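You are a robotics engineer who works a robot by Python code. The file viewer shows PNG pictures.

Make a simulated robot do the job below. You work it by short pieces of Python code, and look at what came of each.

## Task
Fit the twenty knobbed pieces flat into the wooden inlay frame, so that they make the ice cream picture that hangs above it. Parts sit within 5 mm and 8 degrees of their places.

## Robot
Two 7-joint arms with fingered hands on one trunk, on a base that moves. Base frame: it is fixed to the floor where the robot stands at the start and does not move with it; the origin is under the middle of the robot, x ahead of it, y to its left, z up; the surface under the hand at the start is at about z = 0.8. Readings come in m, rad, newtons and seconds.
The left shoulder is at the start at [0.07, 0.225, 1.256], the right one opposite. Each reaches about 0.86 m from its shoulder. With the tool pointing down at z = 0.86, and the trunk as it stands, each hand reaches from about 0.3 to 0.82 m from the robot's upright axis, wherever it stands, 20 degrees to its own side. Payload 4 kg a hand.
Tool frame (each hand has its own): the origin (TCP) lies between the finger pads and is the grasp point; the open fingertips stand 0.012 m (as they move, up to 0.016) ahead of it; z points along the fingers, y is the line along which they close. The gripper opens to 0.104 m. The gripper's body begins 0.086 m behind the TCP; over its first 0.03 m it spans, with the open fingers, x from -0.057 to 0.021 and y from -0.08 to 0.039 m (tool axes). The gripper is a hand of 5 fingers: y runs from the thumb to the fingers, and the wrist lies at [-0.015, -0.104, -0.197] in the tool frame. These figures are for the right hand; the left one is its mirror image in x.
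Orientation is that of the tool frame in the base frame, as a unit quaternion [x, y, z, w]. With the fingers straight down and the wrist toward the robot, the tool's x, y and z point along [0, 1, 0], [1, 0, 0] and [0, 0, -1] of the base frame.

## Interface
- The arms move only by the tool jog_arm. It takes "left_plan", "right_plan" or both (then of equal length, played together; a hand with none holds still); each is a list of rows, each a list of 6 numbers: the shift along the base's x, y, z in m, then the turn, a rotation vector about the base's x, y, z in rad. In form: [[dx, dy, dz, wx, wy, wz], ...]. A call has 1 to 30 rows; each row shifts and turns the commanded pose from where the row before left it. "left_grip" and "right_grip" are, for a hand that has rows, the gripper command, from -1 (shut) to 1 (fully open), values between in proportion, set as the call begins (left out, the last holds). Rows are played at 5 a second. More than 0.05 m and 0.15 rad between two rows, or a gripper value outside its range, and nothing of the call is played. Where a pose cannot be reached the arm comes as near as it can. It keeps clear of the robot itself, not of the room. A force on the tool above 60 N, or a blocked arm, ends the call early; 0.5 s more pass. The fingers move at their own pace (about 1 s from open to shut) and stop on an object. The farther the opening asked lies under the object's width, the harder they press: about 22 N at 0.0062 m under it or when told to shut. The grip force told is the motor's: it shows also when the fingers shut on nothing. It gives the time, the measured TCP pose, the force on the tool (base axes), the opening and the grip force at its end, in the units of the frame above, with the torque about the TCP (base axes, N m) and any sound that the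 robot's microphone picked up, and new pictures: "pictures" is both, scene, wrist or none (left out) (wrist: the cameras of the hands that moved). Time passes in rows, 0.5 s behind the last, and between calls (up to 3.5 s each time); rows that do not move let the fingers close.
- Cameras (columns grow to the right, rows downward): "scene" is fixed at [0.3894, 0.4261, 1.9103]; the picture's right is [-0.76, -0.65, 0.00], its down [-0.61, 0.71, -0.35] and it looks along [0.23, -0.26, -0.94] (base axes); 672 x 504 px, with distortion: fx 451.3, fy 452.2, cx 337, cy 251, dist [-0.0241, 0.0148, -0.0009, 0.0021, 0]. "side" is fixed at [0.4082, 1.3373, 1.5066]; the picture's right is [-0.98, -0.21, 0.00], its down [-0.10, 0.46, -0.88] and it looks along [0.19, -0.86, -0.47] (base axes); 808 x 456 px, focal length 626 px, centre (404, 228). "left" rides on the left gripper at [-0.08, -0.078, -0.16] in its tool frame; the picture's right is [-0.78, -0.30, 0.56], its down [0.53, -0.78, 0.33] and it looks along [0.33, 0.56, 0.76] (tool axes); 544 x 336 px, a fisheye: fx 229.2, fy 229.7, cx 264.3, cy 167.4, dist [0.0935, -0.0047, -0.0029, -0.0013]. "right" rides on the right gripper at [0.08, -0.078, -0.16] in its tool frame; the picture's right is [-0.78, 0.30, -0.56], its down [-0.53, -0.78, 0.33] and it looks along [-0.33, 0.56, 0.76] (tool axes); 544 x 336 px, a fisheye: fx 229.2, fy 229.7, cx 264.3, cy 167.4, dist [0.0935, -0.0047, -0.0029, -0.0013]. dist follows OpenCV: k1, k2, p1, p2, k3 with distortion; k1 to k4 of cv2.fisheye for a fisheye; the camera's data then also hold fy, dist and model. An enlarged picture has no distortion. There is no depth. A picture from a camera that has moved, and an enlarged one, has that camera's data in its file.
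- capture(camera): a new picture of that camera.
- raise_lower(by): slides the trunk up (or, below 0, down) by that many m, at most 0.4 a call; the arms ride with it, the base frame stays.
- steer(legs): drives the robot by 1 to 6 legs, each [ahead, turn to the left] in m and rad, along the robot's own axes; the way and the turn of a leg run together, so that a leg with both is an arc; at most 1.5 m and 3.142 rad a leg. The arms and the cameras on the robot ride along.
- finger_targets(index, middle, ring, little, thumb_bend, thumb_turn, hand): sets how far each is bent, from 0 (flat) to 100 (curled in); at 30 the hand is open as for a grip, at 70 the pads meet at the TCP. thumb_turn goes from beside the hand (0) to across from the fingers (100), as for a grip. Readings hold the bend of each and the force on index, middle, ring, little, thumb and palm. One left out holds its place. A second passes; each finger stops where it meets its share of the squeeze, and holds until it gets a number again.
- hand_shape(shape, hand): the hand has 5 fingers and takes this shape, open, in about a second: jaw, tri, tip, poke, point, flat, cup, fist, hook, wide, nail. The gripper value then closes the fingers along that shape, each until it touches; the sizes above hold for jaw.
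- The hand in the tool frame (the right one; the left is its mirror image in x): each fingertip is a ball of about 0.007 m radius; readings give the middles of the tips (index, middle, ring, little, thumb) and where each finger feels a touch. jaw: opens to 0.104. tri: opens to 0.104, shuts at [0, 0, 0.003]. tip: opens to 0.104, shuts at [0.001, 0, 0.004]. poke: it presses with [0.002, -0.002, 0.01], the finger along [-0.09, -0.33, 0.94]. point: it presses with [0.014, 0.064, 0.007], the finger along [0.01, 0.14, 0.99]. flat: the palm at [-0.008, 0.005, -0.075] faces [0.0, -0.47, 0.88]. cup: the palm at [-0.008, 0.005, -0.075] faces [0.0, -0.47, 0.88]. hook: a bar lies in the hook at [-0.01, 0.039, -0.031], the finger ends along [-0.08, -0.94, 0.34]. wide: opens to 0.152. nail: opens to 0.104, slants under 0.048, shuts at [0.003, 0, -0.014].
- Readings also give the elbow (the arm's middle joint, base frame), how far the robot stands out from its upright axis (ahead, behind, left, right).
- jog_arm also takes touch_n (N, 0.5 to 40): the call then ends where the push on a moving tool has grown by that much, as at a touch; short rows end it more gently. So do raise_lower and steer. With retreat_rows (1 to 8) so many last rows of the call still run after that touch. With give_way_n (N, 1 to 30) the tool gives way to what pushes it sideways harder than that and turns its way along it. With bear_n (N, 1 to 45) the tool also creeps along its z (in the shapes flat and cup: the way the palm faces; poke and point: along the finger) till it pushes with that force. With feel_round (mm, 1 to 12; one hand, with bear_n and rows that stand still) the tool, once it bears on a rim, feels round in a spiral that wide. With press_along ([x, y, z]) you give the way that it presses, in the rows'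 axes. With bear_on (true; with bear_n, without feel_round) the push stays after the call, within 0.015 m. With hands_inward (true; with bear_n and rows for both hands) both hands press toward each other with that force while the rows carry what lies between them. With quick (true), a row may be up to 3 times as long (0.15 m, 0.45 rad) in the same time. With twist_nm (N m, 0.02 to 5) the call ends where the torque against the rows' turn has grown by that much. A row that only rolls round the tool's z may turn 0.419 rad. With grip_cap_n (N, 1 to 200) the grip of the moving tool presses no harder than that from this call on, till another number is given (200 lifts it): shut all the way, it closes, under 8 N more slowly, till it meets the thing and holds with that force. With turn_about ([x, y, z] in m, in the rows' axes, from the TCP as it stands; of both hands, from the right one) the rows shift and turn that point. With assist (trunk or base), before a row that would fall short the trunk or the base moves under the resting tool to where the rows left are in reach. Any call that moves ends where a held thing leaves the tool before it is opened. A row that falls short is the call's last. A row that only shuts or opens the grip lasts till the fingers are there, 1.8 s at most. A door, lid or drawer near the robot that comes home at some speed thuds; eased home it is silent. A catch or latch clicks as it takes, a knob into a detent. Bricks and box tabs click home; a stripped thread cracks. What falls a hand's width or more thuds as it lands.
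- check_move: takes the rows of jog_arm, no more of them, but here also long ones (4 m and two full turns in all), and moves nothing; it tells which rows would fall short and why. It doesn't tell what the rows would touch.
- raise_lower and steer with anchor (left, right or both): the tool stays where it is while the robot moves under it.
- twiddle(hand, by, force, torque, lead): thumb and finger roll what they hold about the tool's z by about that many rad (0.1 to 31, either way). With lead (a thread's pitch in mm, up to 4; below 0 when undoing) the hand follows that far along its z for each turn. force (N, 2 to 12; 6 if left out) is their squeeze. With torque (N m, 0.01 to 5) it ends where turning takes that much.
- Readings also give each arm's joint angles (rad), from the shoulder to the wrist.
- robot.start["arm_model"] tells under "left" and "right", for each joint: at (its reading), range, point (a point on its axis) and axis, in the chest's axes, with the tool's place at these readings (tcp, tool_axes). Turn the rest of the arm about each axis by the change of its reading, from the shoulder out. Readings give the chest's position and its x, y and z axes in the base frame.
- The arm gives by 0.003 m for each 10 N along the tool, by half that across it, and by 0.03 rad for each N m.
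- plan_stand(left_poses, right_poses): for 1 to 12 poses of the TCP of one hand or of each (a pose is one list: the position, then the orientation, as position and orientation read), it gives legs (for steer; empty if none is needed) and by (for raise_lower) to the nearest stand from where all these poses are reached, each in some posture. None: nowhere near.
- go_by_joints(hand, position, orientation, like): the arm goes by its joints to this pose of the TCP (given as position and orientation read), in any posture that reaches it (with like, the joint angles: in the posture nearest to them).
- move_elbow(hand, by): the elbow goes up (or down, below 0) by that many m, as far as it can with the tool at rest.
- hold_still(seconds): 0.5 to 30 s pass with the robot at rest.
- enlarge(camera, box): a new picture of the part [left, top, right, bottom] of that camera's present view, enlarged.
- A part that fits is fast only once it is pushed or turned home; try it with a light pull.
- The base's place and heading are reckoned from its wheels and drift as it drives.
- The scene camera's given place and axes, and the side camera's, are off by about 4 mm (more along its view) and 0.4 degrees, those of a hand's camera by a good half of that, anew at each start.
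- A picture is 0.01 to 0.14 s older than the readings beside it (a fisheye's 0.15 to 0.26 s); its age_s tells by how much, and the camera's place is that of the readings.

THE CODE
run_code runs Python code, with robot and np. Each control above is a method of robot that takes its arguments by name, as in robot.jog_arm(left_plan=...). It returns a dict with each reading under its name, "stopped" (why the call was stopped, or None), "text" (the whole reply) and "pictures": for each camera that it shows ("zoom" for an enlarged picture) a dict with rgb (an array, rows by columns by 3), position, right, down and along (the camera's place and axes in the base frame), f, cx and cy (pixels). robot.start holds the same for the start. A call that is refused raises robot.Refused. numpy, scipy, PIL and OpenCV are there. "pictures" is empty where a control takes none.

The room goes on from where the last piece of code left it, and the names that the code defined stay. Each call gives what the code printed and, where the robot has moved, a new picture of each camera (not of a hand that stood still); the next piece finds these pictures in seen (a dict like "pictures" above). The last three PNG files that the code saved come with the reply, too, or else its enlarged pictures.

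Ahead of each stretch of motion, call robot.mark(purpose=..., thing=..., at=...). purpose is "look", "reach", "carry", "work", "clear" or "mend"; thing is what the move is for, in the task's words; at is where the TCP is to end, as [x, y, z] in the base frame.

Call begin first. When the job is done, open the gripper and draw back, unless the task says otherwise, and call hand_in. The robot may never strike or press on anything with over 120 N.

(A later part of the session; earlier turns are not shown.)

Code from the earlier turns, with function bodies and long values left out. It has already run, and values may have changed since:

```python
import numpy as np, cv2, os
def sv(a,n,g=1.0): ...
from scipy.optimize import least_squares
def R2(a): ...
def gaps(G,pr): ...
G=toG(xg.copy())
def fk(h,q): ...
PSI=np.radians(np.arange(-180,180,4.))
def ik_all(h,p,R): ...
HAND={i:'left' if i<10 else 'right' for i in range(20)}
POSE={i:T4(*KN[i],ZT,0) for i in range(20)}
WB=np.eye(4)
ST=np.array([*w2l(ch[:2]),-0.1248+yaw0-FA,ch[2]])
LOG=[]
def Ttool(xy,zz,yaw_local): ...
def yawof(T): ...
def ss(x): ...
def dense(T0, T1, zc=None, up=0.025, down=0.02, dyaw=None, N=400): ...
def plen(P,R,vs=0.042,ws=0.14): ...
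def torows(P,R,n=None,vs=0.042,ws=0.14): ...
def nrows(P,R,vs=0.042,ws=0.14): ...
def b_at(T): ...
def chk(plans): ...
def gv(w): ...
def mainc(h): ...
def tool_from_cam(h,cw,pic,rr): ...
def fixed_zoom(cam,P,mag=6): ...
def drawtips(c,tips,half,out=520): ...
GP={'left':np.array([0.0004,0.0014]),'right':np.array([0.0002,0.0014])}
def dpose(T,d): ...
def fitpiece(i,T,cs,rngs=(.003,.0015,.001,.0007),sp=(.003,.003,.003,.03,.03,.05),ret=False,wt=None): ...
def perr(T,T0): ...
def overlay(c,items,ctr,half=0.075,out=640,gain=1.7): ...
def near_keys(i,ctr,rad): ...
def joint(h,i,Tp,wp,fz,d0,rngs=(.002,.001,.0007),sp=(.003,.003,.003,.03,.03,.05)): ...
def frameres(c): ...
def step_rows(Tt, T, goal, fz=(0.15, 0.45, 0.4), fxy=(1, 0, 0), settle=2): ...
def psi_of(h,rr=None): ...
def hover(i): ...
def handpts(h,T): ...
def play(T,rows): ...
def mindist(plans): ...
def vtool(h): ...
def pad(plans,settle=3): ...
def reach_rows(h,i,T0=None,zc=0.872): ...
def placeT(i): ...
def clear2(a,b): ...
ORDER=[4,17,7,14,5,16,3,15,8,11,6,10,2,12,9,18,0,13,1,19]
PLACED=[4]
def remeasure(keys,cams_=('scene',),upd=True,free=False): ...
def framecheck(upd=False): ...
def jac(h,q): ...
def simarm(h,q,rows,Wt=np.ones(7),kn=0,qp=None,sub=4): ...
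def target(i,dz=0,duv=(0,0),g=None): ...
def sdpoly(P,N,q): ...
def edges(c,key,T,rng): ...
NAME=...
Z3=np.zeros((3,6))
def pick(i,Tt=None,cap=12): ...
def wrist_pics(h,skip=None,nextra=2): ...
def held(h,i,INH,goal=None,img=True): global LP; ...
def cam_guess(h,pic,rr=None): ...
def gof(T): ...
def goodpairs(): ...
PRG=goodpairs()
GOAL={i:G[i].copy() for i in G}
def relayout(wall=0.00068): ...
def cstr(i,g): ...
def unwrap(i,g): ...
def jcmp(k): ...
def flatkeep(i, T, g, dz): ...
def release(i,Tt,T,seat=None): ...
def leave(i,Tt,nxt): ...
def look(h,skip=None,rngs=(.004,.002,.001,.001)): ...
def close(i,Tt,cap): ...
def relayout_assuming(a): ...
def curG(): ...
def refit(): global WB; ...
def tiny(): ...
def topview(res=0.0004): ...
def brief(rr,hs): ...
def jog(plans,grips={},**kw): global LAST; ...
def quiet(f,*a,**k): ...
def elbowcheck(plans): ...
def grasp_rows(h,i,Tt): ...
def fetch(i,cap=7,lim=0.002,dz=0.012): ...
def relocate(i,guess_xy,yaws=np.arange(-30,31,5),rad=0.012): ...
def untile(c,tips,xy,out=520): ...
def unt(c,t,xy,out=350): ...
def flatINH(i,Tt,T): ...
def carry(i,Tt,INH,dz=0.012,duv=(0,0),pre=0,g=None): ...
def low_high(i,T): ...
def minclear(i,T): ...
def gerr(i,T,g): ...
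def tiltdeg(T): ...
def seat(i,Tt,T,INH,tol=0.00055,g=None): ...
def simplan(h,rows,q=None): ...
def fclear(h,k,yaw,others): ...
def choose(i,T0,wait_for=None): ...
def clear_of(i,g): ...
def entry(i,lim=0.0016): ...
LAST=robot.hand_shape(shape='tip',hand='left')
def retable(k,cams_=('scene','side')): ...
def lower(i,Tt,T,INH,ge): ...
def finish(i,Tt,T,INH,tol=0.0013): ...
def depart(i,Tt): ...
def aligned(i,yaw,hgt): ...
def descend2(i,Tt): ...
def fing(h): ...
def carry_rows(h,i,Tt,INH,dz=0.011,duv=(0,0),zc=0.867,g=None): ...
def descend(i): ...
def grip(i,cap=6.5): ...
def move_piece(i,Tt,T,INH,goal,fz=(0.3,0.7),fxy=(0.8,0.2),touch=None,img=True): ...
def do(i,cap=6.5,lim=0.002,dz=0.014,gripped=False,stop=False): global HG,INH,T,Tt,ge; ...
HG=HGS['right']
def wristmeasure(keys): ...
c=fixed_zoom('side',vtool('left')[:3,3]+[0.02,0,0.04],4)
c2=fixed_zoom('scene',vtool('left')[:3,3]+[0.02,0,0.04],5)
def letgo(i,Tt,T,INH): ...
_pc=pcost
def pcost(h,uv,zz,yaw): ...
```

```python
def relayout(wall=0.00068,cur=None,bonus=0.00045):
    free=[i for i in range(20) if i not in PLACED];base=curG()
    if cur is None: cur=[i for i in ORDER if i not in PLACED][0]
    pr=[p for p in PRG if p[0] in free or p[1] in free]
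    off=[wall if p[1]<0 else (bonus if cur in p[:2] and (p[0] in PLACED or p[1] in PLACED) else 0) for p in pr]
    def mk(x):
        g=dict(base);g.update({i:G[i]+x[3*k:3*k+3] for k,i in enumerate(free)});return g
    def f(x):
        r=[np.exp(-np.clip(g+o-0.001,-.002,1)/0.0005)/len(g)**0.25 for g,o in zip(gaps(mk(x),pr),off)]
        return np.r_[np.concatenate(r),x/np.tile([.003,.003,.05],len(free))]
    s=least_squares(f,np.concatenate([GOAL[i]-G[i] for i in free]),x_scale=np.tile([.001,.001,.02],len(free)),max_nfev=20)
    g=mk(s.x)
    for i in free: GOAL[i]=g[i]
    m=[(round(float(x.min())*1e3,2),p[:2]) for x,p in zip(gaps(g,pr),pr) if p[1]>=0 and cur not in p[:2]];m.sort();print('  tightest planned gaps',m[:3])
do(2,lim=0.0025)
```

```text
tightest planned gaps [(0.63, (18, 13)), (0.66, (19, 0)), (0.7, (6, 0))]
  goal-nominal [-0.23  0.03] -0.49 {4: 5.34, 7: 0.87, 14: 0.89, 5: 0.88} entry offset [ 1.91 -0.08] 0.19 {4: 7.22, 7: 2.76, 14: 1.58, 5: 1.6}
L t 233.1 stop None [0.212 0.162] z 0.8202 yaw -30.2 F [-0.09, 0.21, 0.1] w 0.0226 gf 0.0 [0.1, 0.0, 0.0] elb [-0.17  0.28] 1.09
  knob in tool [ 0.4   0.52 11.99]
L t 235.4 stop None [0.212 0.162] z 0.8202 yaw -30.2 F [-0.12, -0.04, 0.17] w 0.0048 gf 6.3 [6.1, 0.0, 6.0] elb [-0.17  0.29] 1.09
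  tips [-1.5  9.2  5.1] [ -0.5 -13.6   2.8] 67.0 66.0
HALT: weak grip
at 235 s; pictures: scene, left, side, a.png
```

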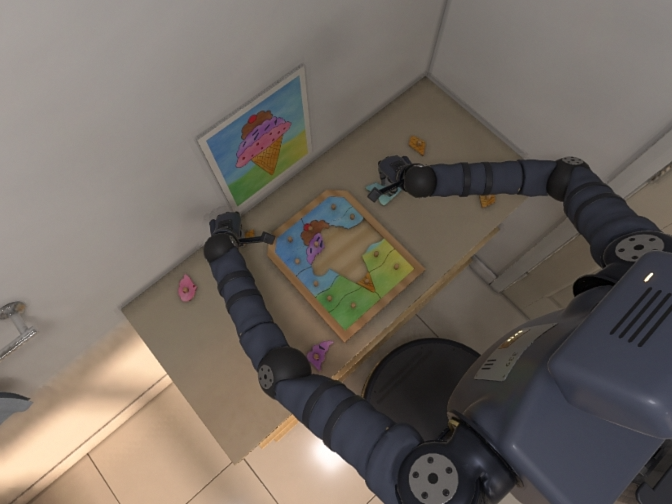

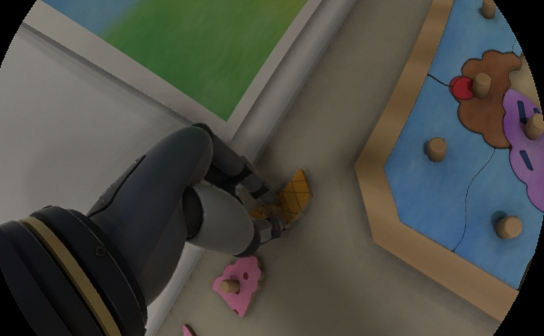

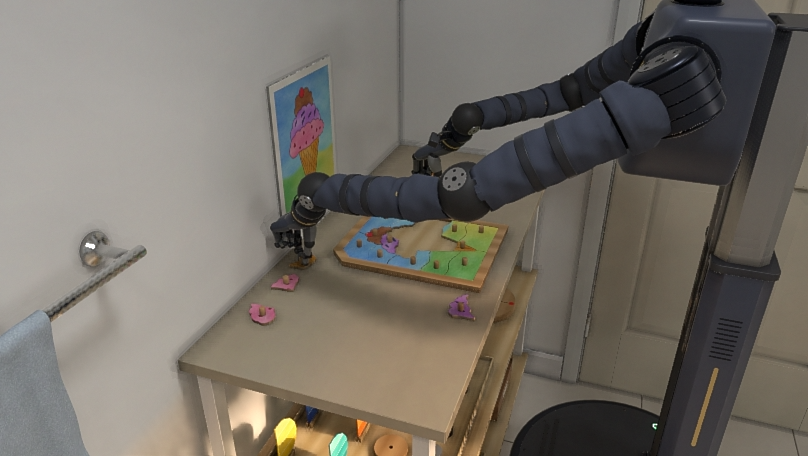

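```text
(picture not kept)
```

```python
def grip(i,cap=6.5):
    h=HAND[i];Tt,k=descend(i)
    if abs(k[0]-GP[h][0])>0.0011 or abs(k[2]-HG)>0.0011:
        d=Tt[:3,:3]@(k-np.r_[GP[h],HG])*0.85;jog({h:np.vstack([np.r_[d@WB[:3,:3],0,0,0],Z3])});Tt,wp=quiet(look,h);k=(np.linalg.inv(Tt)@POSE[i])[:3,3];print('  knob in tool',np.round(k*1e3,2))
    assert abs(k[0]-GP[h][0])<0.0015 and abs(k[1]-GP[h][1])<0.003 and abs(k[2]-HG)<0.0015,'off the knob'
    r=jog({h:np.zeros((6,6))},{h:-1},grip_cap_n=cap);fing(h);f=r[h+'_fingertips']
    assert min(r[h+'_finger forces'][k] for k in(0,4))>3.5 and f[0][1]-f[4][1]>0.0195,'weak grip'
    Tt,T,INH=quiet(held,h,i,np.linalg.inv(Tt)@POSE[i],POSE[i],False);print('  gripped:',perr(T,POSE[i]),np.round(INH[:3,3]*1e3,1))
    assert abs(INH[0,3]-GP[h][0])<0.0022,'knob far off the pinch line'
    return Tt,T,INH
Tt,T,INH=quiet(held,'left',2,np.linalg.inv(vtool('left'))@POSE[2],POSE[2],False);print(perr(T,POSE[2]),np.round(INH[:3,3]*1e3,1))
assert abs(INH[0,3]-GP['left'][0])<0.0022
do(2,gripped=True)
```

```text
d(uv,z) [-0.65  0.51  0.26] mm tilt(u,v) [ 1.05 -0.71] yaw -3.50 deg [ 0.4 -0.2 11.8]
  sim elbow end [-0.29  0.33] 0.98 min v 0.293 margin 0.59
14 rows, gap to other hand 0.07 every row is in reach

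L t 238.5 stop None [-0.062  0.007] z 0.8433 yaw -15.7 F [0.3, 0.11, -0.02] w 0.006 gf 6.6 [6.3, 0.0, 6.0] elb [-0.29  0.33] 0.99
  fit left:92/93(0.04) side:52/52(0.07) static 1542(0.07) sd [0.08 0.1  0.09] [0.15 0.26 0.19]
  vision-reading [-0.03  0.63 -0.41] in hand [-0.4 -0.3 12. ] slip [-0.76 -0.15  0.18] [ 1.51 -0.19 -6.45]
  PIECE 2 vs goal: d(uv,z) [ 0.38  0.91 14.51] mm tilt(u,v) [1.67 0.17] yaw 6.39 deg
      wrist only d(uv,z) [ 0.63  0.96 14.04] mm tilt(u,v) [1.55 0.5 ] yaw 6.26 deg
      fixed only d(uv,z) [ 0.42  0.54 14.26] mm tilt(u,v) [1.79 0.12] yaw 5.99 deg
  tips [-1.5  9.2  5.1] [ -2.4 -12.4   3.2] 67.0 65.0
  moved; off d(uv,z) [ 0.64 -0.24  0.13] mm tilt(u,v) [ 0.87 -0.  ] yaw -2.34 deg | slip 2.4 deg {4: 6.72, 7: 3.36, 14: 0.77, 5: 1.85} h 7.9..8.5 F [-0.09, -0.29, -0.36]
  moved; off d(uv,z) [ 0.16 -0.03  0.  ] mm tilt(u,v) [0.53 0.25] yaw -0.51 deg | slip 0.7 deg {4: 6.82, 7: 3.17, 14: 1.04, 5: 1.74} h 0.2..0.7 F [-0.15, -0.32, 0.32]
  moved; off d(uv,z) [-0.11 -0.02  0.2 ] mm tilt(u,v) [ 0.63 -0.14] yaw -0.15 deg | slip 0.6 deg {4: 5.17, 7: 0.77, 14: 0.82, 5: 0.85} h 0.0..0.5 F [-0.08, 0.0, 0.08]
L t 244.1 stop None [-0.064  0.006] z 0.8284 yaw -19.4 F [0.01, -0.06, 0.49] w 0.0233 gf 0.2 [0.0, 0.0, 2.1] elb [-0.3   0.34] 0.99
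  after release d(uv,z) [ 0.25  0.27 -0.09] mm tilt(u,v) [0.48 0.16] yaw 0.28 deg {4: 5.78, 7: 1.06, 14: 1.28, 5: 0.73}
  next 9 pick -29 place -60 elbow v 0.299 margin 0.24 finger room 0.011 cost 0.9
  sim elbow end [-0.4   0.52] 1.13 min v 0.335 margin 0.24
11 rows, gap 0.08 every row is in reach

L t 246.5 stop None [-0.151  0.212] z 0.8455 yaw -29.7 F [0.18, 0.11, -0.2] w 0.02 gf 0.0 [0.0, 0.1, 0.0] elb [-0.4   0.53] 1.13
laid 2 d(uv,z) [0.01 0.53 0.  ] mm tilt(u,v) [0. 0.] yaw -0.23 deg scene:102/102(0.03) sd [0.08 0.1  0.01][0.01 0.01 0.24]
laid 7 d(uv,z) [-0.72 -0.83  0.  ] mm tilt(u,v) [-0.  0.] yaw -0.67 deg scene:63/63(0.03) sd [0.12 0.07 0.01][0.01 0.01 0.24]
laid 14 d(uv,z) [ 0.17 -0.24 -0.  ] mm tilt(u,v) [ 0. -0.] yaw -0.15 deg scene:121/121(0.03) sd [0.06 0.07 0.01][0.01 0.01 0.12]
laid 5 d(uv,z) [ 0.06  0.18 -0.  ] mm tilt(u,v) [0. 0.] yaw 0.33 deg scene:160/160(0.07) sd [0.07 0.07 0.01][0.01 0.01 0.09]
at 247 s; pictures: scene, left, side, a.png
```

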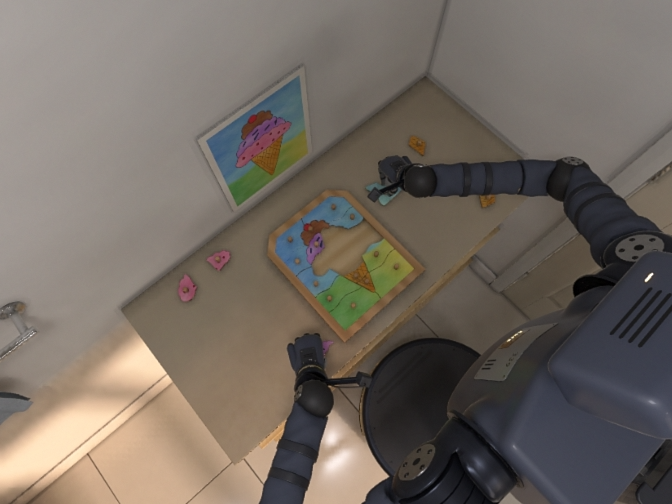

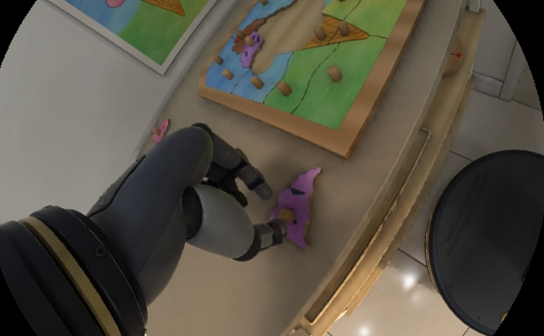

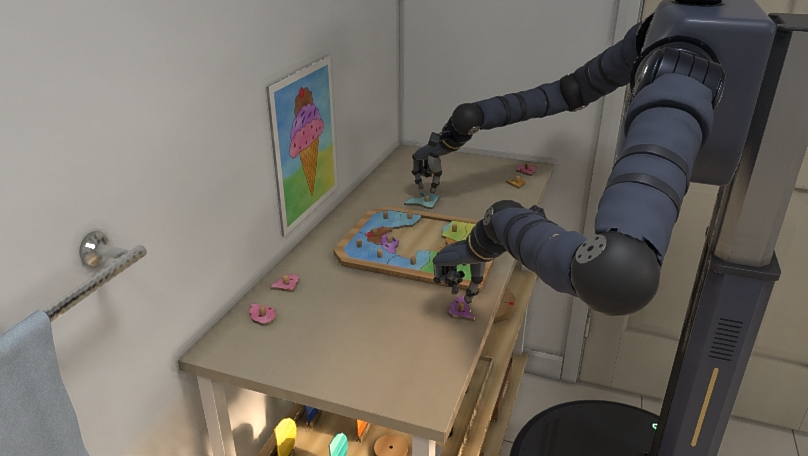

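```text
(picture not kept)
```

```python
do(12,lim=0.003)
```

```text
tightest planned gaps [(0.65, (19, 0)), (0.69, (6, 0)), (0.69, (18, 13))]
  goal-nominal [ 0.26 -0.18] 0.18 {-1: 0.17, 14: 0.89, 10: 1.16} entry offset [0.24 0.83] -0.12 {-1: 1.06, 14: 0.87, 10: 0.84}
R t 247.8 stop None [ 0.058 -0.216] z 0.8198 yaw -20.2 F [-0.02, -0.38, -0.06] w 0.0201 gf 0.0 [0.1, 0.0, 0.0] elb [-0.26 -0.41] 1.06
  knob in tool [-0.59  0.73 11.71]
R t 249.8 stop None [ 0.058 -0.216] z 0.8199 yaw -20.2 F [0.09, 0.11, 0.05] w 0.0064 gf 6.1 [6.2, 0.0, 6.3] elb [-0.26 -0.41] 1.06
  tips [ 0.9 11.3  3.8] [ -1.1 -10.4   2.5] 66.0 68.0
  gripped: d(uv,z) [ 0.86 -0.68  0.73] mm tilt(u,v) [ 0.9  -0.22] yaw 1.64 deg [-0.9  1.8 10.9]
  sim elbow end [-0.24 -0.43] 1.1 min v -0.452 margin 0.87
17 rows, gap to other hand 0.23 every row is in reach

R t 253.3 stop None [-0.005 -0.098] z 0.8415 yaw 66.0 F [0.0, -0.09, -0.31] w 0.0064 gf 6.8 [6.1, 0.0, 6.0] elb [-0.23 -0.43] 1.11
  fit right:144/144(0.03) scene:112/112(0.03) side:189/190(0.05) static 1636(0.08) sd [0.04 0.05 0.05] [0.08 0.08 0.07]
  vision-reading [-1.29  0.    0.13] in hand [-0.7  1.9 11.8] slip [0.18 0.11 0.9 ] [0.43 1.02 1.26]
  PIECE 12 vs goal: d(uv,z) [ 0.55 -1.84 13.47] mm tilt(u,v) [1.1  0.32] yaw -1.17 deg
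      wrist only d(uv,z) [ 0.53 -1.85 13.54] mm tilt(u,v) [1.   0.44] yaw -1.21 deg
      fixed only d(uv,z) [ 0.55 -1.82 13.48] mm tilt(u,v) [1.11 0.3 ] yaw -1.18 deg
  tips [ 0.9 11.3  3.8] [ -1.1 -10.4   2.5] 66.0 68.0
  moved; off d(uv,z) [-0.14 -0.22  0.79] mm tilt(u,v) [ 0.08 -0.06] yaw 0.19 deg | slip 0.0 deg {-1: 0.76, 14: 0.88, 10: 0.94} h 8.8..9.0 F [-0.01, 0.28, 0.07]
  moved; off d(uv,z) [-0.81 -0.18 -0.4 ] mm tilt(u,v) [0.25 0.17] yaw 0.11 deg | slip 0.3 deg {-1: 0.7, 14: 0.27, 10: 1.66} h -0.2..0.3 F [-0.09, -0.44, 0.65]
  moved; off d(uv,z) [0.61 0.84 0.  ] mm tilt(u,v) [0.29 0.15] yaw -0.67 deg | slip 0.3 deg {-1: 0.78, 14: 1.1, 10: 0.68} h -0.2..0.3 F [-0.15, 0.19, 0.51]
  moved; off d(uv,z) [-0.39 -0.28  0.07] mm tilt(u,v) [ 0.28 -0.07] yaw -0.20 deg | slip 0.5 deg {-1: -0.04, 14: 0.53, 10: 1.52} h -0.1..0.4 F [0.17, 0.42, 1.09]
R t 260.1 stop None [-0.007 -0.097] z 0.8273 yaw 67.9 F [0.0, 0.08, 0.58] w 0.0236 gf 0.1 [0.1, 0.0, 0.5] elb [-0.23 -0.43] 1.1
  after release d(uv,z) [-0.4  -0.18  0.14] mm tilt(u,v) [0.29 0.13] yaw -0.23 deg {-1: 0.04, 14: 0.61, 10: 1.54}
  next 18 pick 119 place 63 elbow v -0.538 margin 0.61 finger room 0.017 cost 8.3
  sim elbow end [-0.35 -0.53] 1.18 min v -0.537 margin 0.60
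14 rows, gap 0.23 every row is in reach

HALT: every row is in reach
right fingertips at the last pose, as now bent (base frame): [[0.443, -0.238, 0.841], [0.461, -0.256, 0.893], [0.477, -0.252, 0.902], [0.488, -0.249, 0.908], [0.459, -0.275, 0.842]]
at 260 s; pictures: scene, right, side, a.png
```

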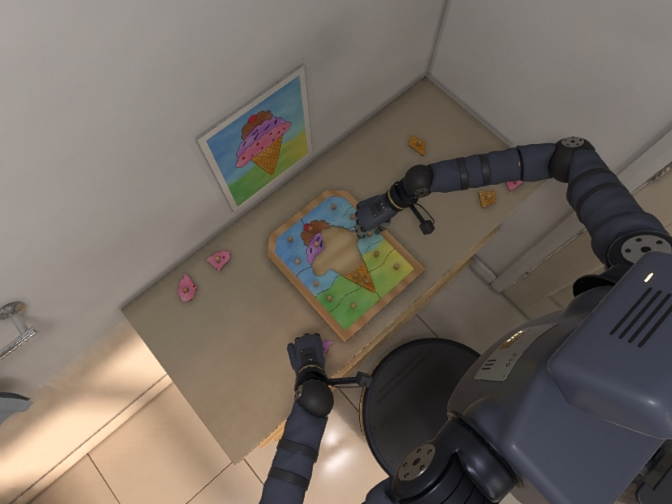

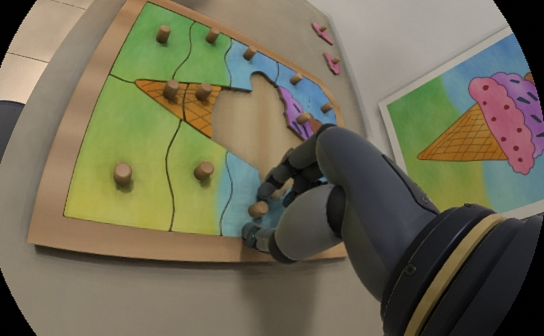

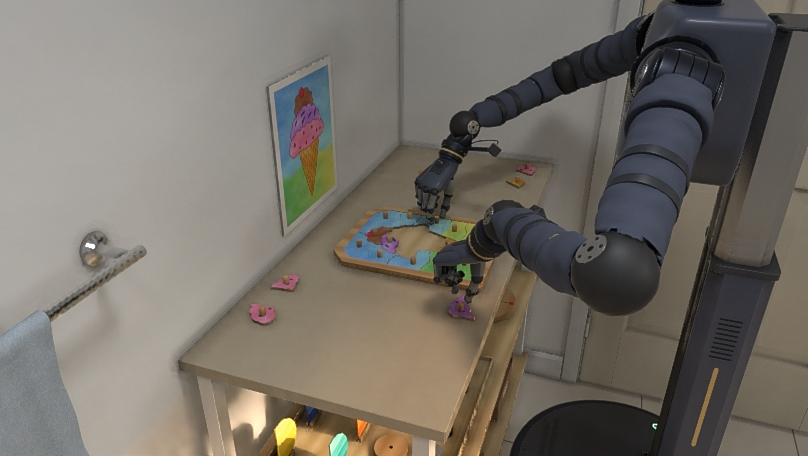

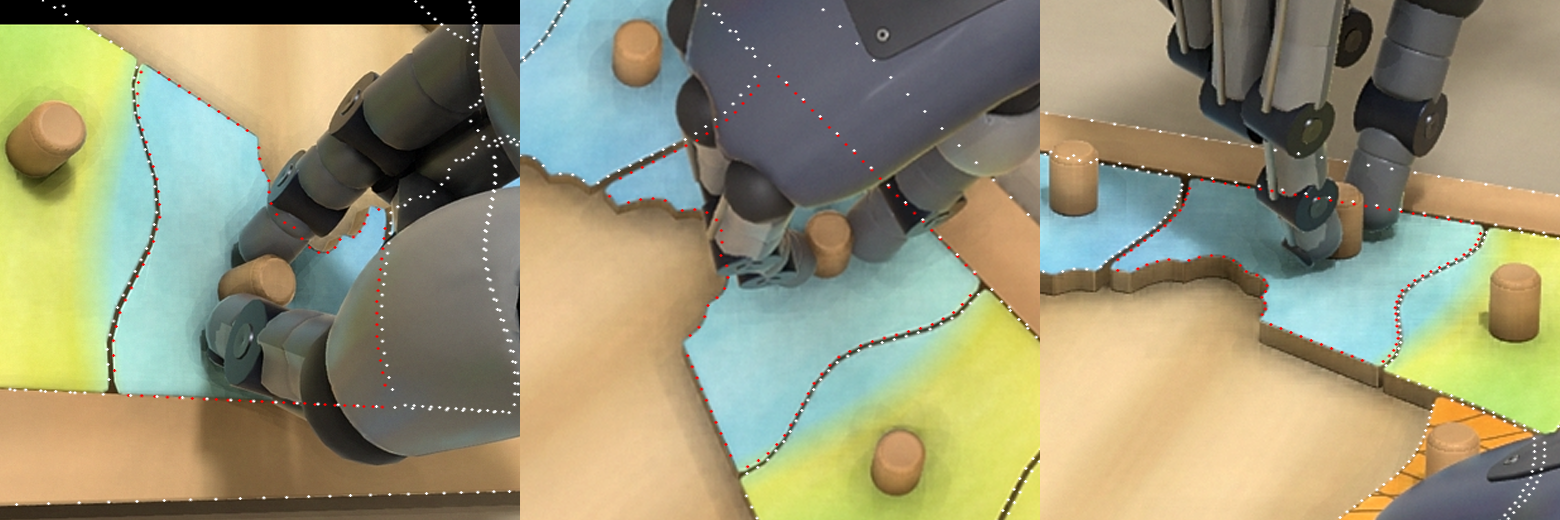

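```python
Tt=vtool('right')
robot.mark(purpose='clear',thing=NAME[12],at=b_at(dpose(Tt,np.r_[0,0,.04,0,0,0])))
jog({'right':np.array([[0,0,.014,0,0,0],[0,0,.026,0,0,0]])})
q=np.array(LAST['right_joint angles']);p,R,_=fk('right',q);Q,mar,E,W=ik_all('right',p,R)
print(psi_of('right'),[(a,round(E[np.argmin(abs(np.degrees(PSI)-a)),2]+ST[3],3),round(mar[np.argmin(abs(np.degrees(PSI)-a))].min(),2)) for a in(24,32,40,48)])
j=np.argmin(abs(np.degrees(PSI)-36));dzE=E[j,2]+ST[3]-(WB@np.r_[LAST['right_elbow'],1])[2];print(dzE)
robot.mark(purpose='reach',thing=NAME[18],at=b_at(hover(18)))
LAST=robot.move_elbow(hand='right',by=float(dzE));brief(LAST,['right'])
depart(12,vtool('right'));tiny()
```

```text
R t 261.0 stop None [-0.007 -0.096] z 0.8681 yaw 67.6 F [0.7, -0.1, 0.1] w 0.0226 gf 0.0 [0.0, 0.0, 0.0] elb [-0.23 -0.44] 1.12
80.0 [(24, np.float64(0.965), np.float64(0.58)), (32, np.float64(0.979), np.float64(0.66)), (40, np.float64(0.996), np.float64(0.75)), (48, np.float64(1.015), np.float64(0.81))]
-0.13434805049849352
R t 262.6 stop None [-0.008 -0.098] z 0.8684 yaw 67.8 F [0.7, -0.5, 0.3] w 0.0226 gf 0.0 [0.0, 0.0, 0.1] elb [-0.3  -0.35] 0.99
  next 18 pick 29 place -26 elbow v -0.479 margin 0.16 finger room 0.013 cost 2.3
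  sim elbow end [-0.53 -0.46] 1.04 min v -0.472 margin 0.59
13 rows, gap 0.23 every row is in reach

R t 265.5 stop None [-0.136 -0.414] z 0.8461 yaw 30.1 F [0.18, 0.41, -0.21] w 0.0226 gf 0.1 [0.0, 0.1, 0.0] elb [-0.53 -0.46] 1.04
laid 12 d(uv,z) [-0.05 -0.46 -0.  ] mm tilt(u,v) [0. 0.] yaw 0.07 deg scene:222/222(0.04) sd [0.05 0.04 0.01][0.01 0.01 0.08]
laid 14 d(uv,z) [ 0.18 -0.24 -0.  ] mm tilt(u,v) [ 0. -0.] yaw -0.23 deg scene:129/135(0.05) sd [0.06 0.06 0.01][0.01 0.01 0.12]
laid 10 d(uv,z) [ 0.59 -0.03 -0.  ] mm tilt(u,v) [0. 0.] yaw -0.77 deg scene:107/112(0.10) sd [0.07 0.08 0.01][0.01 0.01 0.15]
at 265 s; pictures: scene, right, side, a.png
```

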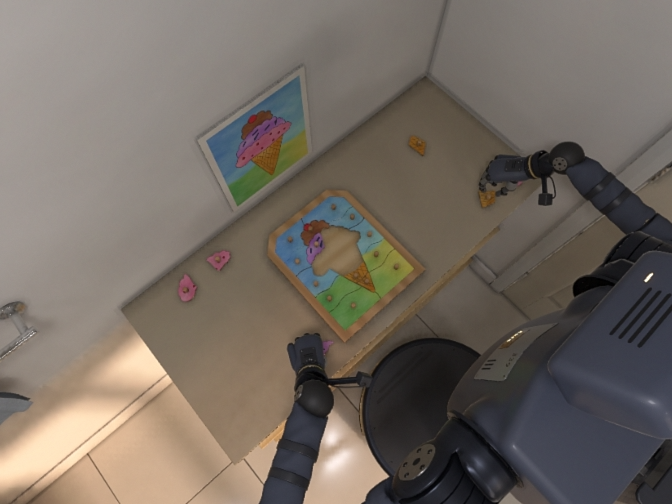

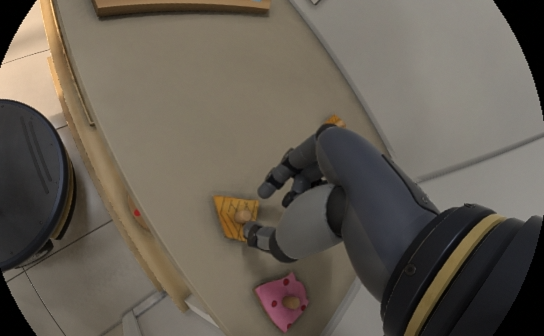

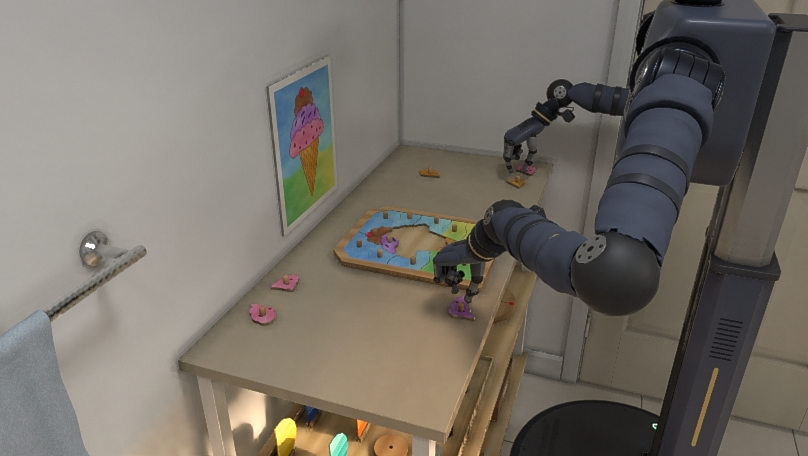

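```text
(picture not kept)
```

```python
def seat(i,Tt,T,INH,tol=0.0006,g=None):
    g=GOAL[i] if g is None else g
    assert low_high(i,T)[1]<0.003 and not LAST['stopped'],'not down in the recess'
    for n in range(2):
        if gerr(i,T,g)<tol: break
        g0=unwrap(i,gof(T));gg=g0+(g-g0)*(0.9 if n==0 else 0.65)
        Tt,T,INH=move_piece(i,Tt,T,INH,flatkeep(i,T,gg,0.0002),fz=(0.5,0.5),fxy=(0.7,0.3),touch=3)
        tol+=0.0002
    return Tt,T,INH
do(9,lim=0.0022)
```

```text
tightest planned gaps [(0.73, (6, 0)), (0.75, (19, 0)), (0.79, (19, 1))]
  goal-nominal [1.12 0.38] 0.32 {8: 0.54, 11: 1.36, 10: 0.81, 12: 2.01} entry offset [-1.41  0.25] -0.21 {8: 1.52, 11: 1.45, 10: 1.48, 12: 2.29}
L t 266.7 stop None [-0.149  0.211] z 0.8198 yaw -29.7 F [0.09, -0.17, -0.26] w 0.02 gf 0.0 [0.0, 0.0, 0.0] elb [-0.4   0.52] 1.11
  knob in tool [ 1.34 -0.48 11.65]
L t 268.8 stop None [-0.149  0.211] z 0.8199 yaw -29.7 F [0.07, 0.0, 0.12] w 0.0089 gf 7.1 [5.3, 0.1, 5.5] elb [-0.4   0.52] 1.11
  tips [-0.3 10.6  4.1] [  0.3 -11.9   2.3] 66.0 67.0
  gripped: d(uv,z) [ 2.53 -0.46  0.77] mm tilt(u,v) [ 0.9  -0.69] yaw -1.50 deg [ 2.   1.9 10.9]
  sim elbow end [-0.2   0.31] 1.06 min v 0.308 margin 0.72
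14 rows, gap to other hand 0.34 every row is in reach

L t 271.8 stop None [ 0.063 -0.017] z 0.8404 yaw -58.7 F [-0.1, -0.01, -0.42] w 0.007 gf 3.5 [2.3, 0.0, 2.3] elb [-0.2   0.31] 1.06
  fit left:112/112(0.03) scene:52/53(0.09) side:121/121(0.04) static 1832(0.07) sd [0.05 0.1  0.08] [0.12 0.17 0.11]
  vision-reading [-1.28  1.11 -0.11] in hand [ 2.2  1.7 11.6] slip [ 0.23 -0.16  0.63] [-0.98  0.96 -0.96]
  PIECE 9 vs goal: d(uv,z) [-0.07  1.09 12.29] mm tilt(u,v) [-0.89  0.26] yaw 0.79 deg
      wrist only d(uv,z) [-0.11  1.15 12.39] mm tilt(u,v) [-0.74  0.3 ] yaw 0.66 deg
      fixed only d(uv,z) [-1.000e-02  8.300e-01  1.213e+01] mm tilt(u,v) [-1.02  0.33] yaw 0.80 deg
  tips [-0.3 10.6  4.1] [ -1.3 -10.7   3.6] 66.0 68.0
  moved; off d(uv,z) [-0.11  0.18  0.13] mm tilt(u,v) [-0.67 -0.06] yaw 1.71 deg | slip 1.9 deg {8: 1.3, 11: 0.87, 10: 1.12, 12: 1.8} h 0.5..1.1 F [0.36, -0.11, 0.12]
  moved; off d(uv,z) [0.14 0.71 0.48] mm tilt(u,v) [-0.7  -0.05] yaw -0.13 deg | slip 0.2 deg {8: 0.26, 11: 0.73, 10: 1.13, 12: 2.76} h 0.3..1.0 F [-0.12, 0.13, -0.17]
L t 276.1 stop None [ 0.063 -0.018] z 0.8289 yaw -60.8 F [0.16, 0.19, -0.2] w 0.0205 gf 0.0 [0.1, 0.0, 0.1] elb [-0.19  0.3 ] 1.06
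  after release d(uv,z) [-0.02  0.93  0.06] mm tilt(u,v) [ 0.15 -0.33] yaw 0.27 deg {8: 0.23, 11: 0.49, 10: 1.03, 12: 2.83}
  next 0 pick 0 place -20 elbow v 0.303 margin 0.79 finger room 0.020 cost 0.9
  sim elbow end [-0.21  0.4 ] 1.1 min v 0.303 margin 0.87
15 rows, gap 0.34 every row is in reach

L t 279.2 stop None [0.194 0.35 ] z 0.8467 yaw 0.0 F [-0.27, 0.46, -0.59] w 0.0205 gf 0.0 [0.1, 0.0, 0.0] elb [-0.21  0.4 ] 1.1
laid 9 d(uv,z) [ 1.1   1.19 -0.  ] mm tilt(u,v) [-0. -0.] yaw 0.49 deg scene:124/124(0.06) sd [0.06 0.08 0.01][0.01 0.01 0.16]
laid 8 d(uv,z) [ 1.35  0.44 -0.  ] mm tilt(u,v) [-0.  0.] yaw -0.38 deg scene:36/36(0.05) sd [0.1  0.32 0.01][0.01 0.01 0.32]
laid 11 d(uv,z) [ 1.38  1.21 -0.  ] mm tilt(u,v) [ 0. -0.] yaw -0.66 deg scene:107/107(0.05) sd [0.07 0.1  0.01][0.01 0.01 0.15]
laid 10 d(uv,z) [ 0.58 -0.02 -0.  ] mm tilt(u,v) [0. 0.] yaw -0.79 deg scene:97/97(0.09) sd [0.08 0.08 0.01][0.01 0.01 0.16]
laid 12 d(uv,z) [-0.04 -0.46 -0.  ] mm tilt(u,v) [0. 0.] yaw 0.07 deg scene:216/217(0.04) sd [0.05 0.04 0.01][0.01 0.01 0.08]
at 279 s; pictures: scene, left, side, a.png
```

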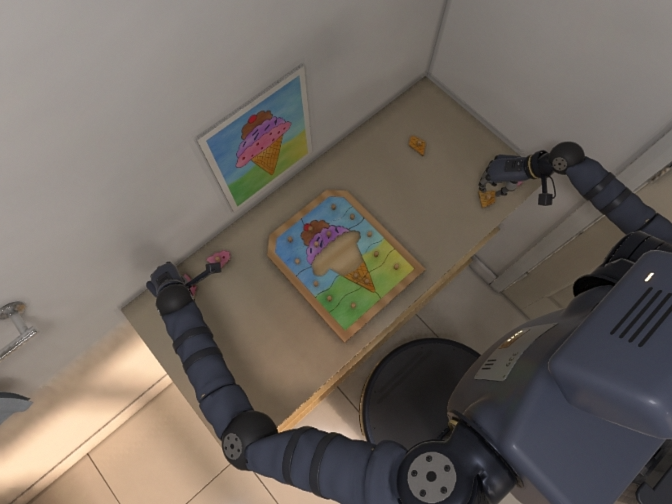

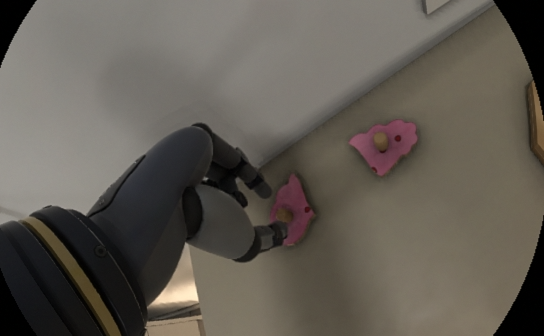

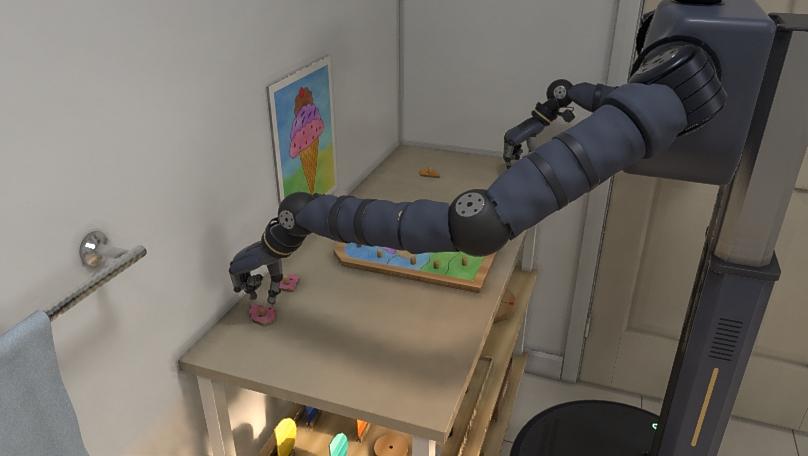

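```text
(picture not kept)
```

```python
import inspect
do(18,lim=0.0022)
```

```text
tightest planned gaps [(0.69, (19, 0)), (0.73, (6, 0)), (0.79, (11, 0))]
  goal-nominal [0.26 0.01] -0.52 {5: 1.2, 6: 0.42, 2: 1.15} entry offset [ 1.27 -1.92] -0.02 {5: 3.44, 6: 2.65, 2: 2.65}
R t 280.5 stop None [-0.137 -0.418] z 0.8190 yaw 30.1 F [0.0, -0.47, -0.16] w 0.0226 gf 0.1 [0.0, 0.0, 0.0] elb [-0.53 -0.46] 1.04
  knob in tool [ 0.77  0.6  11.17]
R t 282.5 stop None [-0.137 -0.418] z 0.8191 yaw 30.0 F [0.01, 0.19, 0.18] w 0.0069 gf 6.8 [6.3, 0.0, 6.2] elb [-0.53 -0.46] 1.04
  tips [0.8 8.8 4.6] [ -0.7 -12.1   2.8] 67.0 66.0
  gripped: d(uv,z) [-0.91 -0.82 -0.01] mm tilt(u,v) [1.35 0.63] yaw 0.21 deg [ 0.7 -0.6 11.1]
  sim elbow end [-0.38 -0.12] 0.95 min v -0.467 margin 0.10
17 rows, gap to other hand 0.11 every row is in reach

R t 284.9 stop stopped in row 10 (right hand): the held thing left the tool; the commanded pose is now the measured one [-0.068 -0.152] z 0.8685 yaw -5.8 F [0.0, -0.6, 0.6] w 0.0 gf 5.6 [0.0, 0.0, 0.1] elb [-0.42 -0.29] 0.93
['stopped in row 10 (right hand): the held thing left the tool; the commanded pose is now the measured one']
HALT:
at 285 s; pictures: scene, right, side, 1049_zoom.png, 1050_zoom.png, 1051_zoom.png
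```

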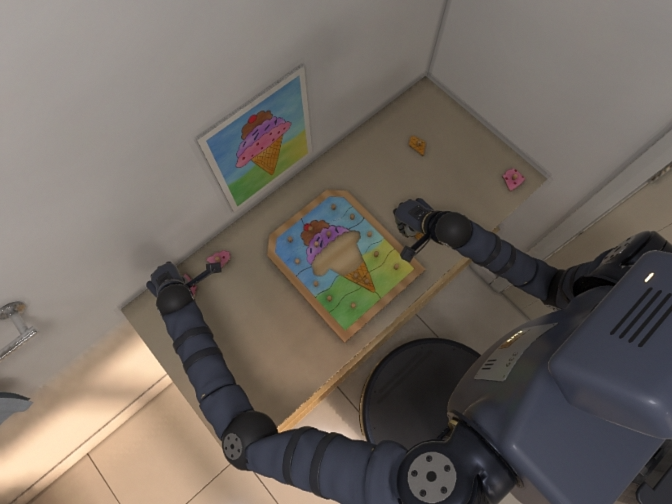

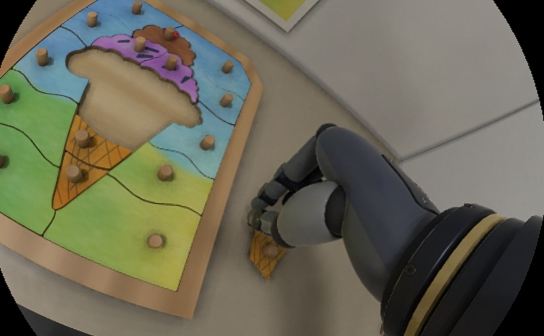

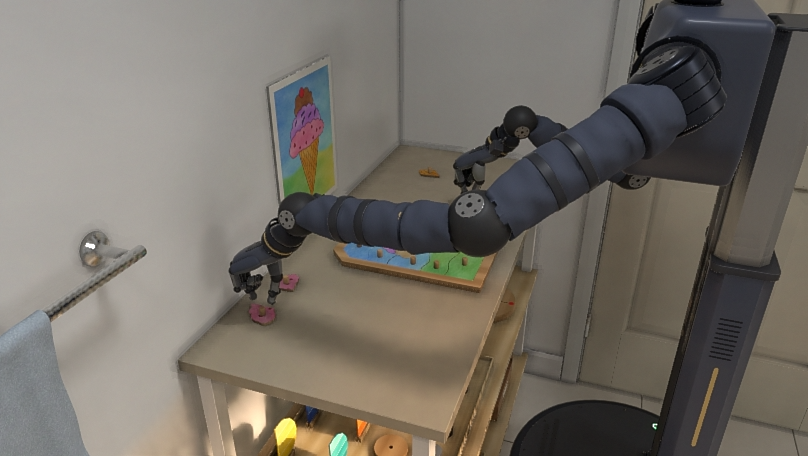

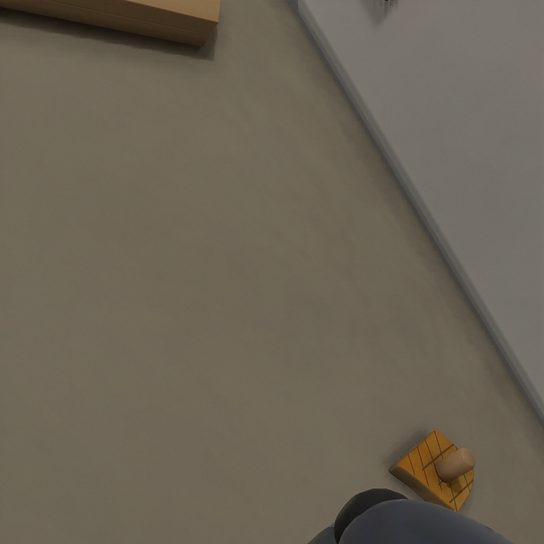

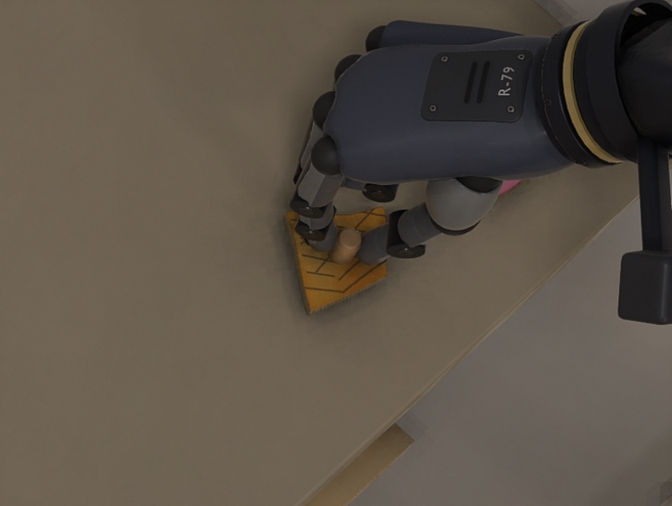

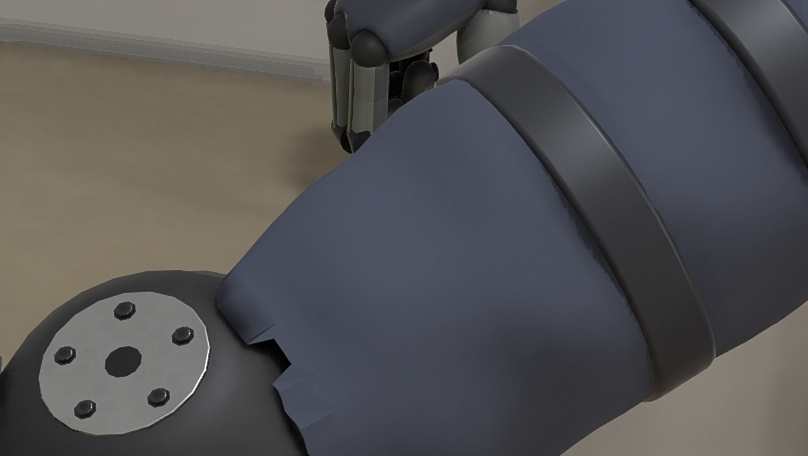

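```python
for n,(pl,gr,kw,r) in enumerate(LOG):
    for h in gr:
        if gr[h]==-1:
            def s(r):
                f=np.array(r[h+'_fingertips'])*1e3;t=r.get(h+'_touch')
                return '%s %s %s w %.1f F %s %s'%(r[h+'_shape'],f[0].round(1),f[4].round(1),r[h+'_gripper_width']*1e3,r[h+'_finger forces'][0],r[h+'_finger forces'][4])
            print(n,h[0],'t',r['time'],kw.get('grip_cap_n'),s(r), r.get(h+'_touch'))
            if n+1<len(LOG) and h in LOG[n+1][0]:
                r2=LOG[n+1][3];print('      ->',len(LOG[n+1][0][h]),s(r2),'STOP' if r2['stopped'] else '')
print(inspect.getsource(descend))
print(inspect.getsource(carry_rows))
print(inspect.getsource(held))
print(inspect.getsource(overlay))
```

```text
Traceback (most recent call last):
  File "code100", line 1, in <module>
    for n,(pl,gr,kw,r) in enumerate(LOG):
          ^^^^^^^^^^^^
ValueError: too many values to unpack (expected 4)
at 285 s; pictures: none, as the robot has not moved
```

```python
z1=robot.enlarge(camera='right',box=[215,200,325,300])
z2=robot.enlarge(camera='scene',box=[375,195,455,270])
z3=robot.enlarge(camera='side',box=[430,160,530,220])
```

```text
at 285 s; pictures: 1055_zoom.png, 1056_zoom.png, 1057_zoom.png
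```

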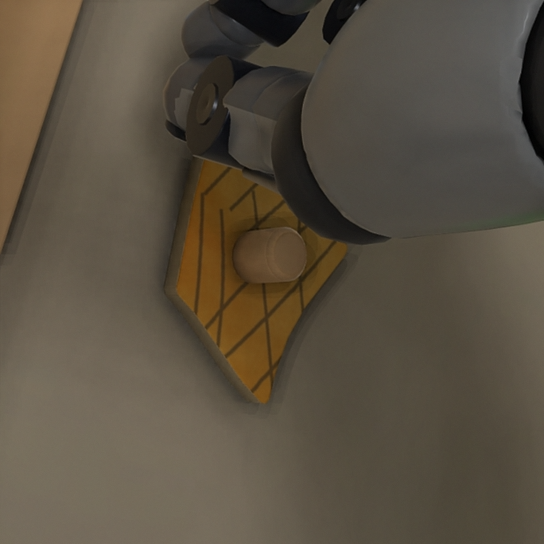

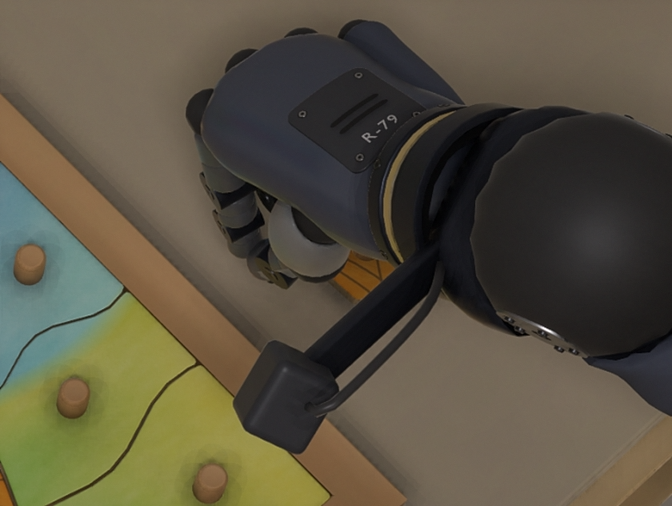

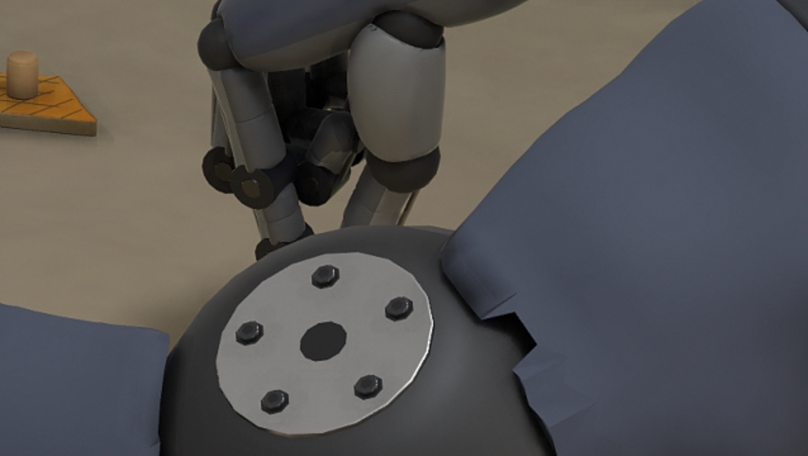

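```python
L4=[x for x in LOG if len(x)==4 and isinstance(x[0],dict) and isinstance(x[1],dict)]
print(len(LOG),len(L4))
for n,(pl,gr,kw,r) in enumerate(L4):
    for h in gr:
        if gr[h]==-1:
            def s(r):
                f=np.array(r[h+'_fingertips'])*1e3;t=r.get(h+'_touch')
                return '%s %s %s w %.1f F %s %s'%(r[h+'_shape'],f[0].round(1),f[4].round(1),r[h+'_gripper_width']*1e3,r[h+'_finger forces'][0],r[h+'_finger forces'][4])
            print(n,h[0],'t',r['time'],kw.get('grip_cap_n'),s(r), r.get(h+'_touch'))
            if n+1<len(L4) and h in L4[n+1][0]:
                r2=L4[n+1][3];print('      ->',len(L4[n+1][0][h]),s(r2),'STOP' if r2['stopped'] else '')
```

```text
139 134
5 r t 28.0 12 tri [ 8.5 11.6  4.2] [-0.4 -9.8  3.2] w 3.5 F 4.4 5.2 [[0.0059, 0.006, 0.0043], [-0.0035, 0.0024, 0.0026], None, None, [0.0014, -0.0039, 0.0031]]
      -> 25 tri [ 9.1 11.5  5.4] [ 0.4 -8.1  2.7] w 1.3 F 9.1 6.9 
14 l t 47.2 6 tri [-8.3  8.7  3.8] [ -0.6 -11.4   3.2] w 4.3 F 2.4 4.1 [[-0.0049, 0.0054, 0.004], [0.0037, 0.0034, 0.0039], None, None, [0.0003, -0.0053, 0.0027]]
      -> 19 tri [-8.9  9.3  4. ] [ -0.6 -10.8   2.9] w 2.3 F 2.4 3.9 
21 r t 61.9 7 tri [ 8.8 10.6  4. ] [-1.1 -9.   3. ] w 3.0 F 3.6 4.7 [[0.0066, 0.0054, 0.004], [-0.0039, 0.0046, 0.0026], None, None, [0.0003, -0.0038, 0.0025]]
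      -> 18 tri [9.3 5.7 4.5] [ 0.  -4.5  3.4] w 0.0 F 0.0 0.1 STOP
25 r t 70.1 12 tip [ 1.  11.1  4. ] [  0.5 -10.2   3.3] w 9.3 F 10.9 10.9 [[-0.0004, 0.0068, 0.0036], None, None, None, [-0.0013, -0.0051, 0.0034]]
      -> 18 tip [ 1.  11.1  4. ] [  0.5 -10.2   3.3] w 9.2 F 10.6 10.7 
33 l t 90.7 16 tip [-3.4  8.6  3.7] [  0.1 -12.2   2.8] w 6.3 F 15.6 14.9 [[-0.0021, 0.006, 0.0052], None, None, None, [-0.001, -0.0069, 0.0029]]
      -> 5 tip [-3.4  8.6  3.7] [ -0.8 -12.1   2.5] w 6.3 F 15.6 15.7 
44 r t 107.6 13 tip [1.  8.  4.5] [  0.6 -12.8   1.5] w 8.6 F 11.6 11.6 [[0.0009, 0.0043, 0.0044], None, None, None, [0.0013, -0.0079, 0.0018]]
      -> 18 tip [2.4 5.3 4. ] [ 0.6 -7.6  3.4] w 0.2 F 0.0 0.0 STOP
48 r t 115.9 6.5 tip [1.  8.9 3.8] [  0.4 -13.3   3.2] w 8.3 F 5.6 5.6 [[0.0007, 0.0049, 0.0035], None, None, None, [0.0016, -0.007, 0.0032]]
      -> 5 tip [0.7 9.9 4. ] [  0.4 -13.3   3.2] w 8.3 F 5.5 5.5 
56 l t 129.7 6.5 tip [-1.6 12.7  3.3] [ 0.2 -9.6  3.4] w 8.4 F 5.9 6.3 [[0.0, 0.0071, 0.004], None, None, None, [-0.0003, -0.0044, 0.0038]]
      -> 17 tip [-1.6 12.7  3.3] [ 0.2 -9.6  3.4] w 7.8 F 5.6 5.9 
66 r t 147.8 6.5 tip [ 0.8 15.   3.1] [ 0.6 -7.8  2.7] w 11.6 F 5.1 5.1 [[0.0001, 0.0102, 0.0022], None, None, None, [-0.0002, -0.0026, 0.0025]]
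      -> 18 tip [ 0.8 15.   3.1] [ 0.6 -7.8  2.7] w 11.5 F 4.7 4.9 
74 l t 164.0 6.5 tip [-1.1 11.   4.8] [  0.1 -11.    3.7] w 3.3 F 10.2 7.8 [[-0.0024, 0.0081, 0.0073], None, None, None, [-0.0006, -0.0043, 0.0039]]
      -> 5 tip [-1.1 11.   4.8] [  0.2 -11.3   2.7] w 3.1 F 7.3 7.7 
83 r t 181.2 6.5 tip [ 1.6 10.8  3.9] [ -0.6 -11.5   3. ] w 9.3 F 5.8 5.8 [[0.0016, 0.007, 0.0033], None, None, None, [0.0015, -0.0054, 0.0031]]
      -> 16 tip [ 1.6 10.8  3.9] [  0.8 -11.    3.2] w 9.4 F 6.0 6.1 
91 l t 197.0 6.5 tip [-0.5  9.   3.9] [  0.1 -13.    3.1] w 9.0 F 5.9 5.9 [[0.0007, 0.0044, 0.0045], None, None, None, [0.0002, -0.0083, 0.0025]]
      -> 30 tip [-0.5  9.   3.9] [ -0.3 -12.7   2.2] w 9.0 F 5.9 5.9 
99 r t 216.2 6.5 tip [1.9 9.4 3.8] [ -0.2 -12.8   2.7] w 8.5 F 5.7 5.8 [[0.0009, 0.0035, 0.0049], None, None, None, [0.0012, -0.008, 0.0029]]
      -> 26 tip [1.9 9.4 3.8] [ -0.1 -13.1   1.4] w 9.3 F 5.7 5.8 
107 l t 235.4 6.5 tip [-1.5  9.2  5.1] [ -0.5 -13.6   2.8] w 4.8 F 6.1 6.0 [[-0.0014, 0.0038, 0.005], None, None, None, [-0.0001, -0.0077, 0.0029]]
      -> 14 tip [-1.5  9.2  5.1] [ -2.4 -12.4   3.2] w 6.0 F 6.3 6.0 
115 r t 249.8 6.5 tip [ 0.9 11.3  3.8] [ -1.1 -10.4   2.5] w 6.4 F 6.2 6.3 [[0.0001, 0.0065, 0.0039], None, None, None, [-0.0001, -0.005, 0.0029]]
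      -> 17 tip [ 0.9 11.3  3.8] [ -1.1 -10.4   2.5] w 6.4 F 6.1 6.0 
125 l t 268.8 6.5 tip [-0.3 10.6  4.1] [  0.3 -11.9   2.3] w 8.9 F 5.3 5.5 [[0.0006, 0.0069, 0.0041], None, None, None, [0.001, -0.006, 0.0031]]
      -> 14 tip [-0.3 10.6  4.1] [ -1.3 -10.7   3.6] w 7.0 F 2.3 2.3 
132 r t 282.5 6.5 tip [0.8 8.8 4.6] [ -0.7 -12.1   2.8] w 6.9 F 6.3 6.2 [[0.0005, 0.0055, 0.0035], None, None, None, [-0.0004, -0.007, 0.0023]]
      -> 17 tip [2.1 4.2 3.6] [-0.7 -8.5  4.3] w 0.0 F 0.0 0.1 STOP
at 285 s; pictures: none, as the robot has not moved
```

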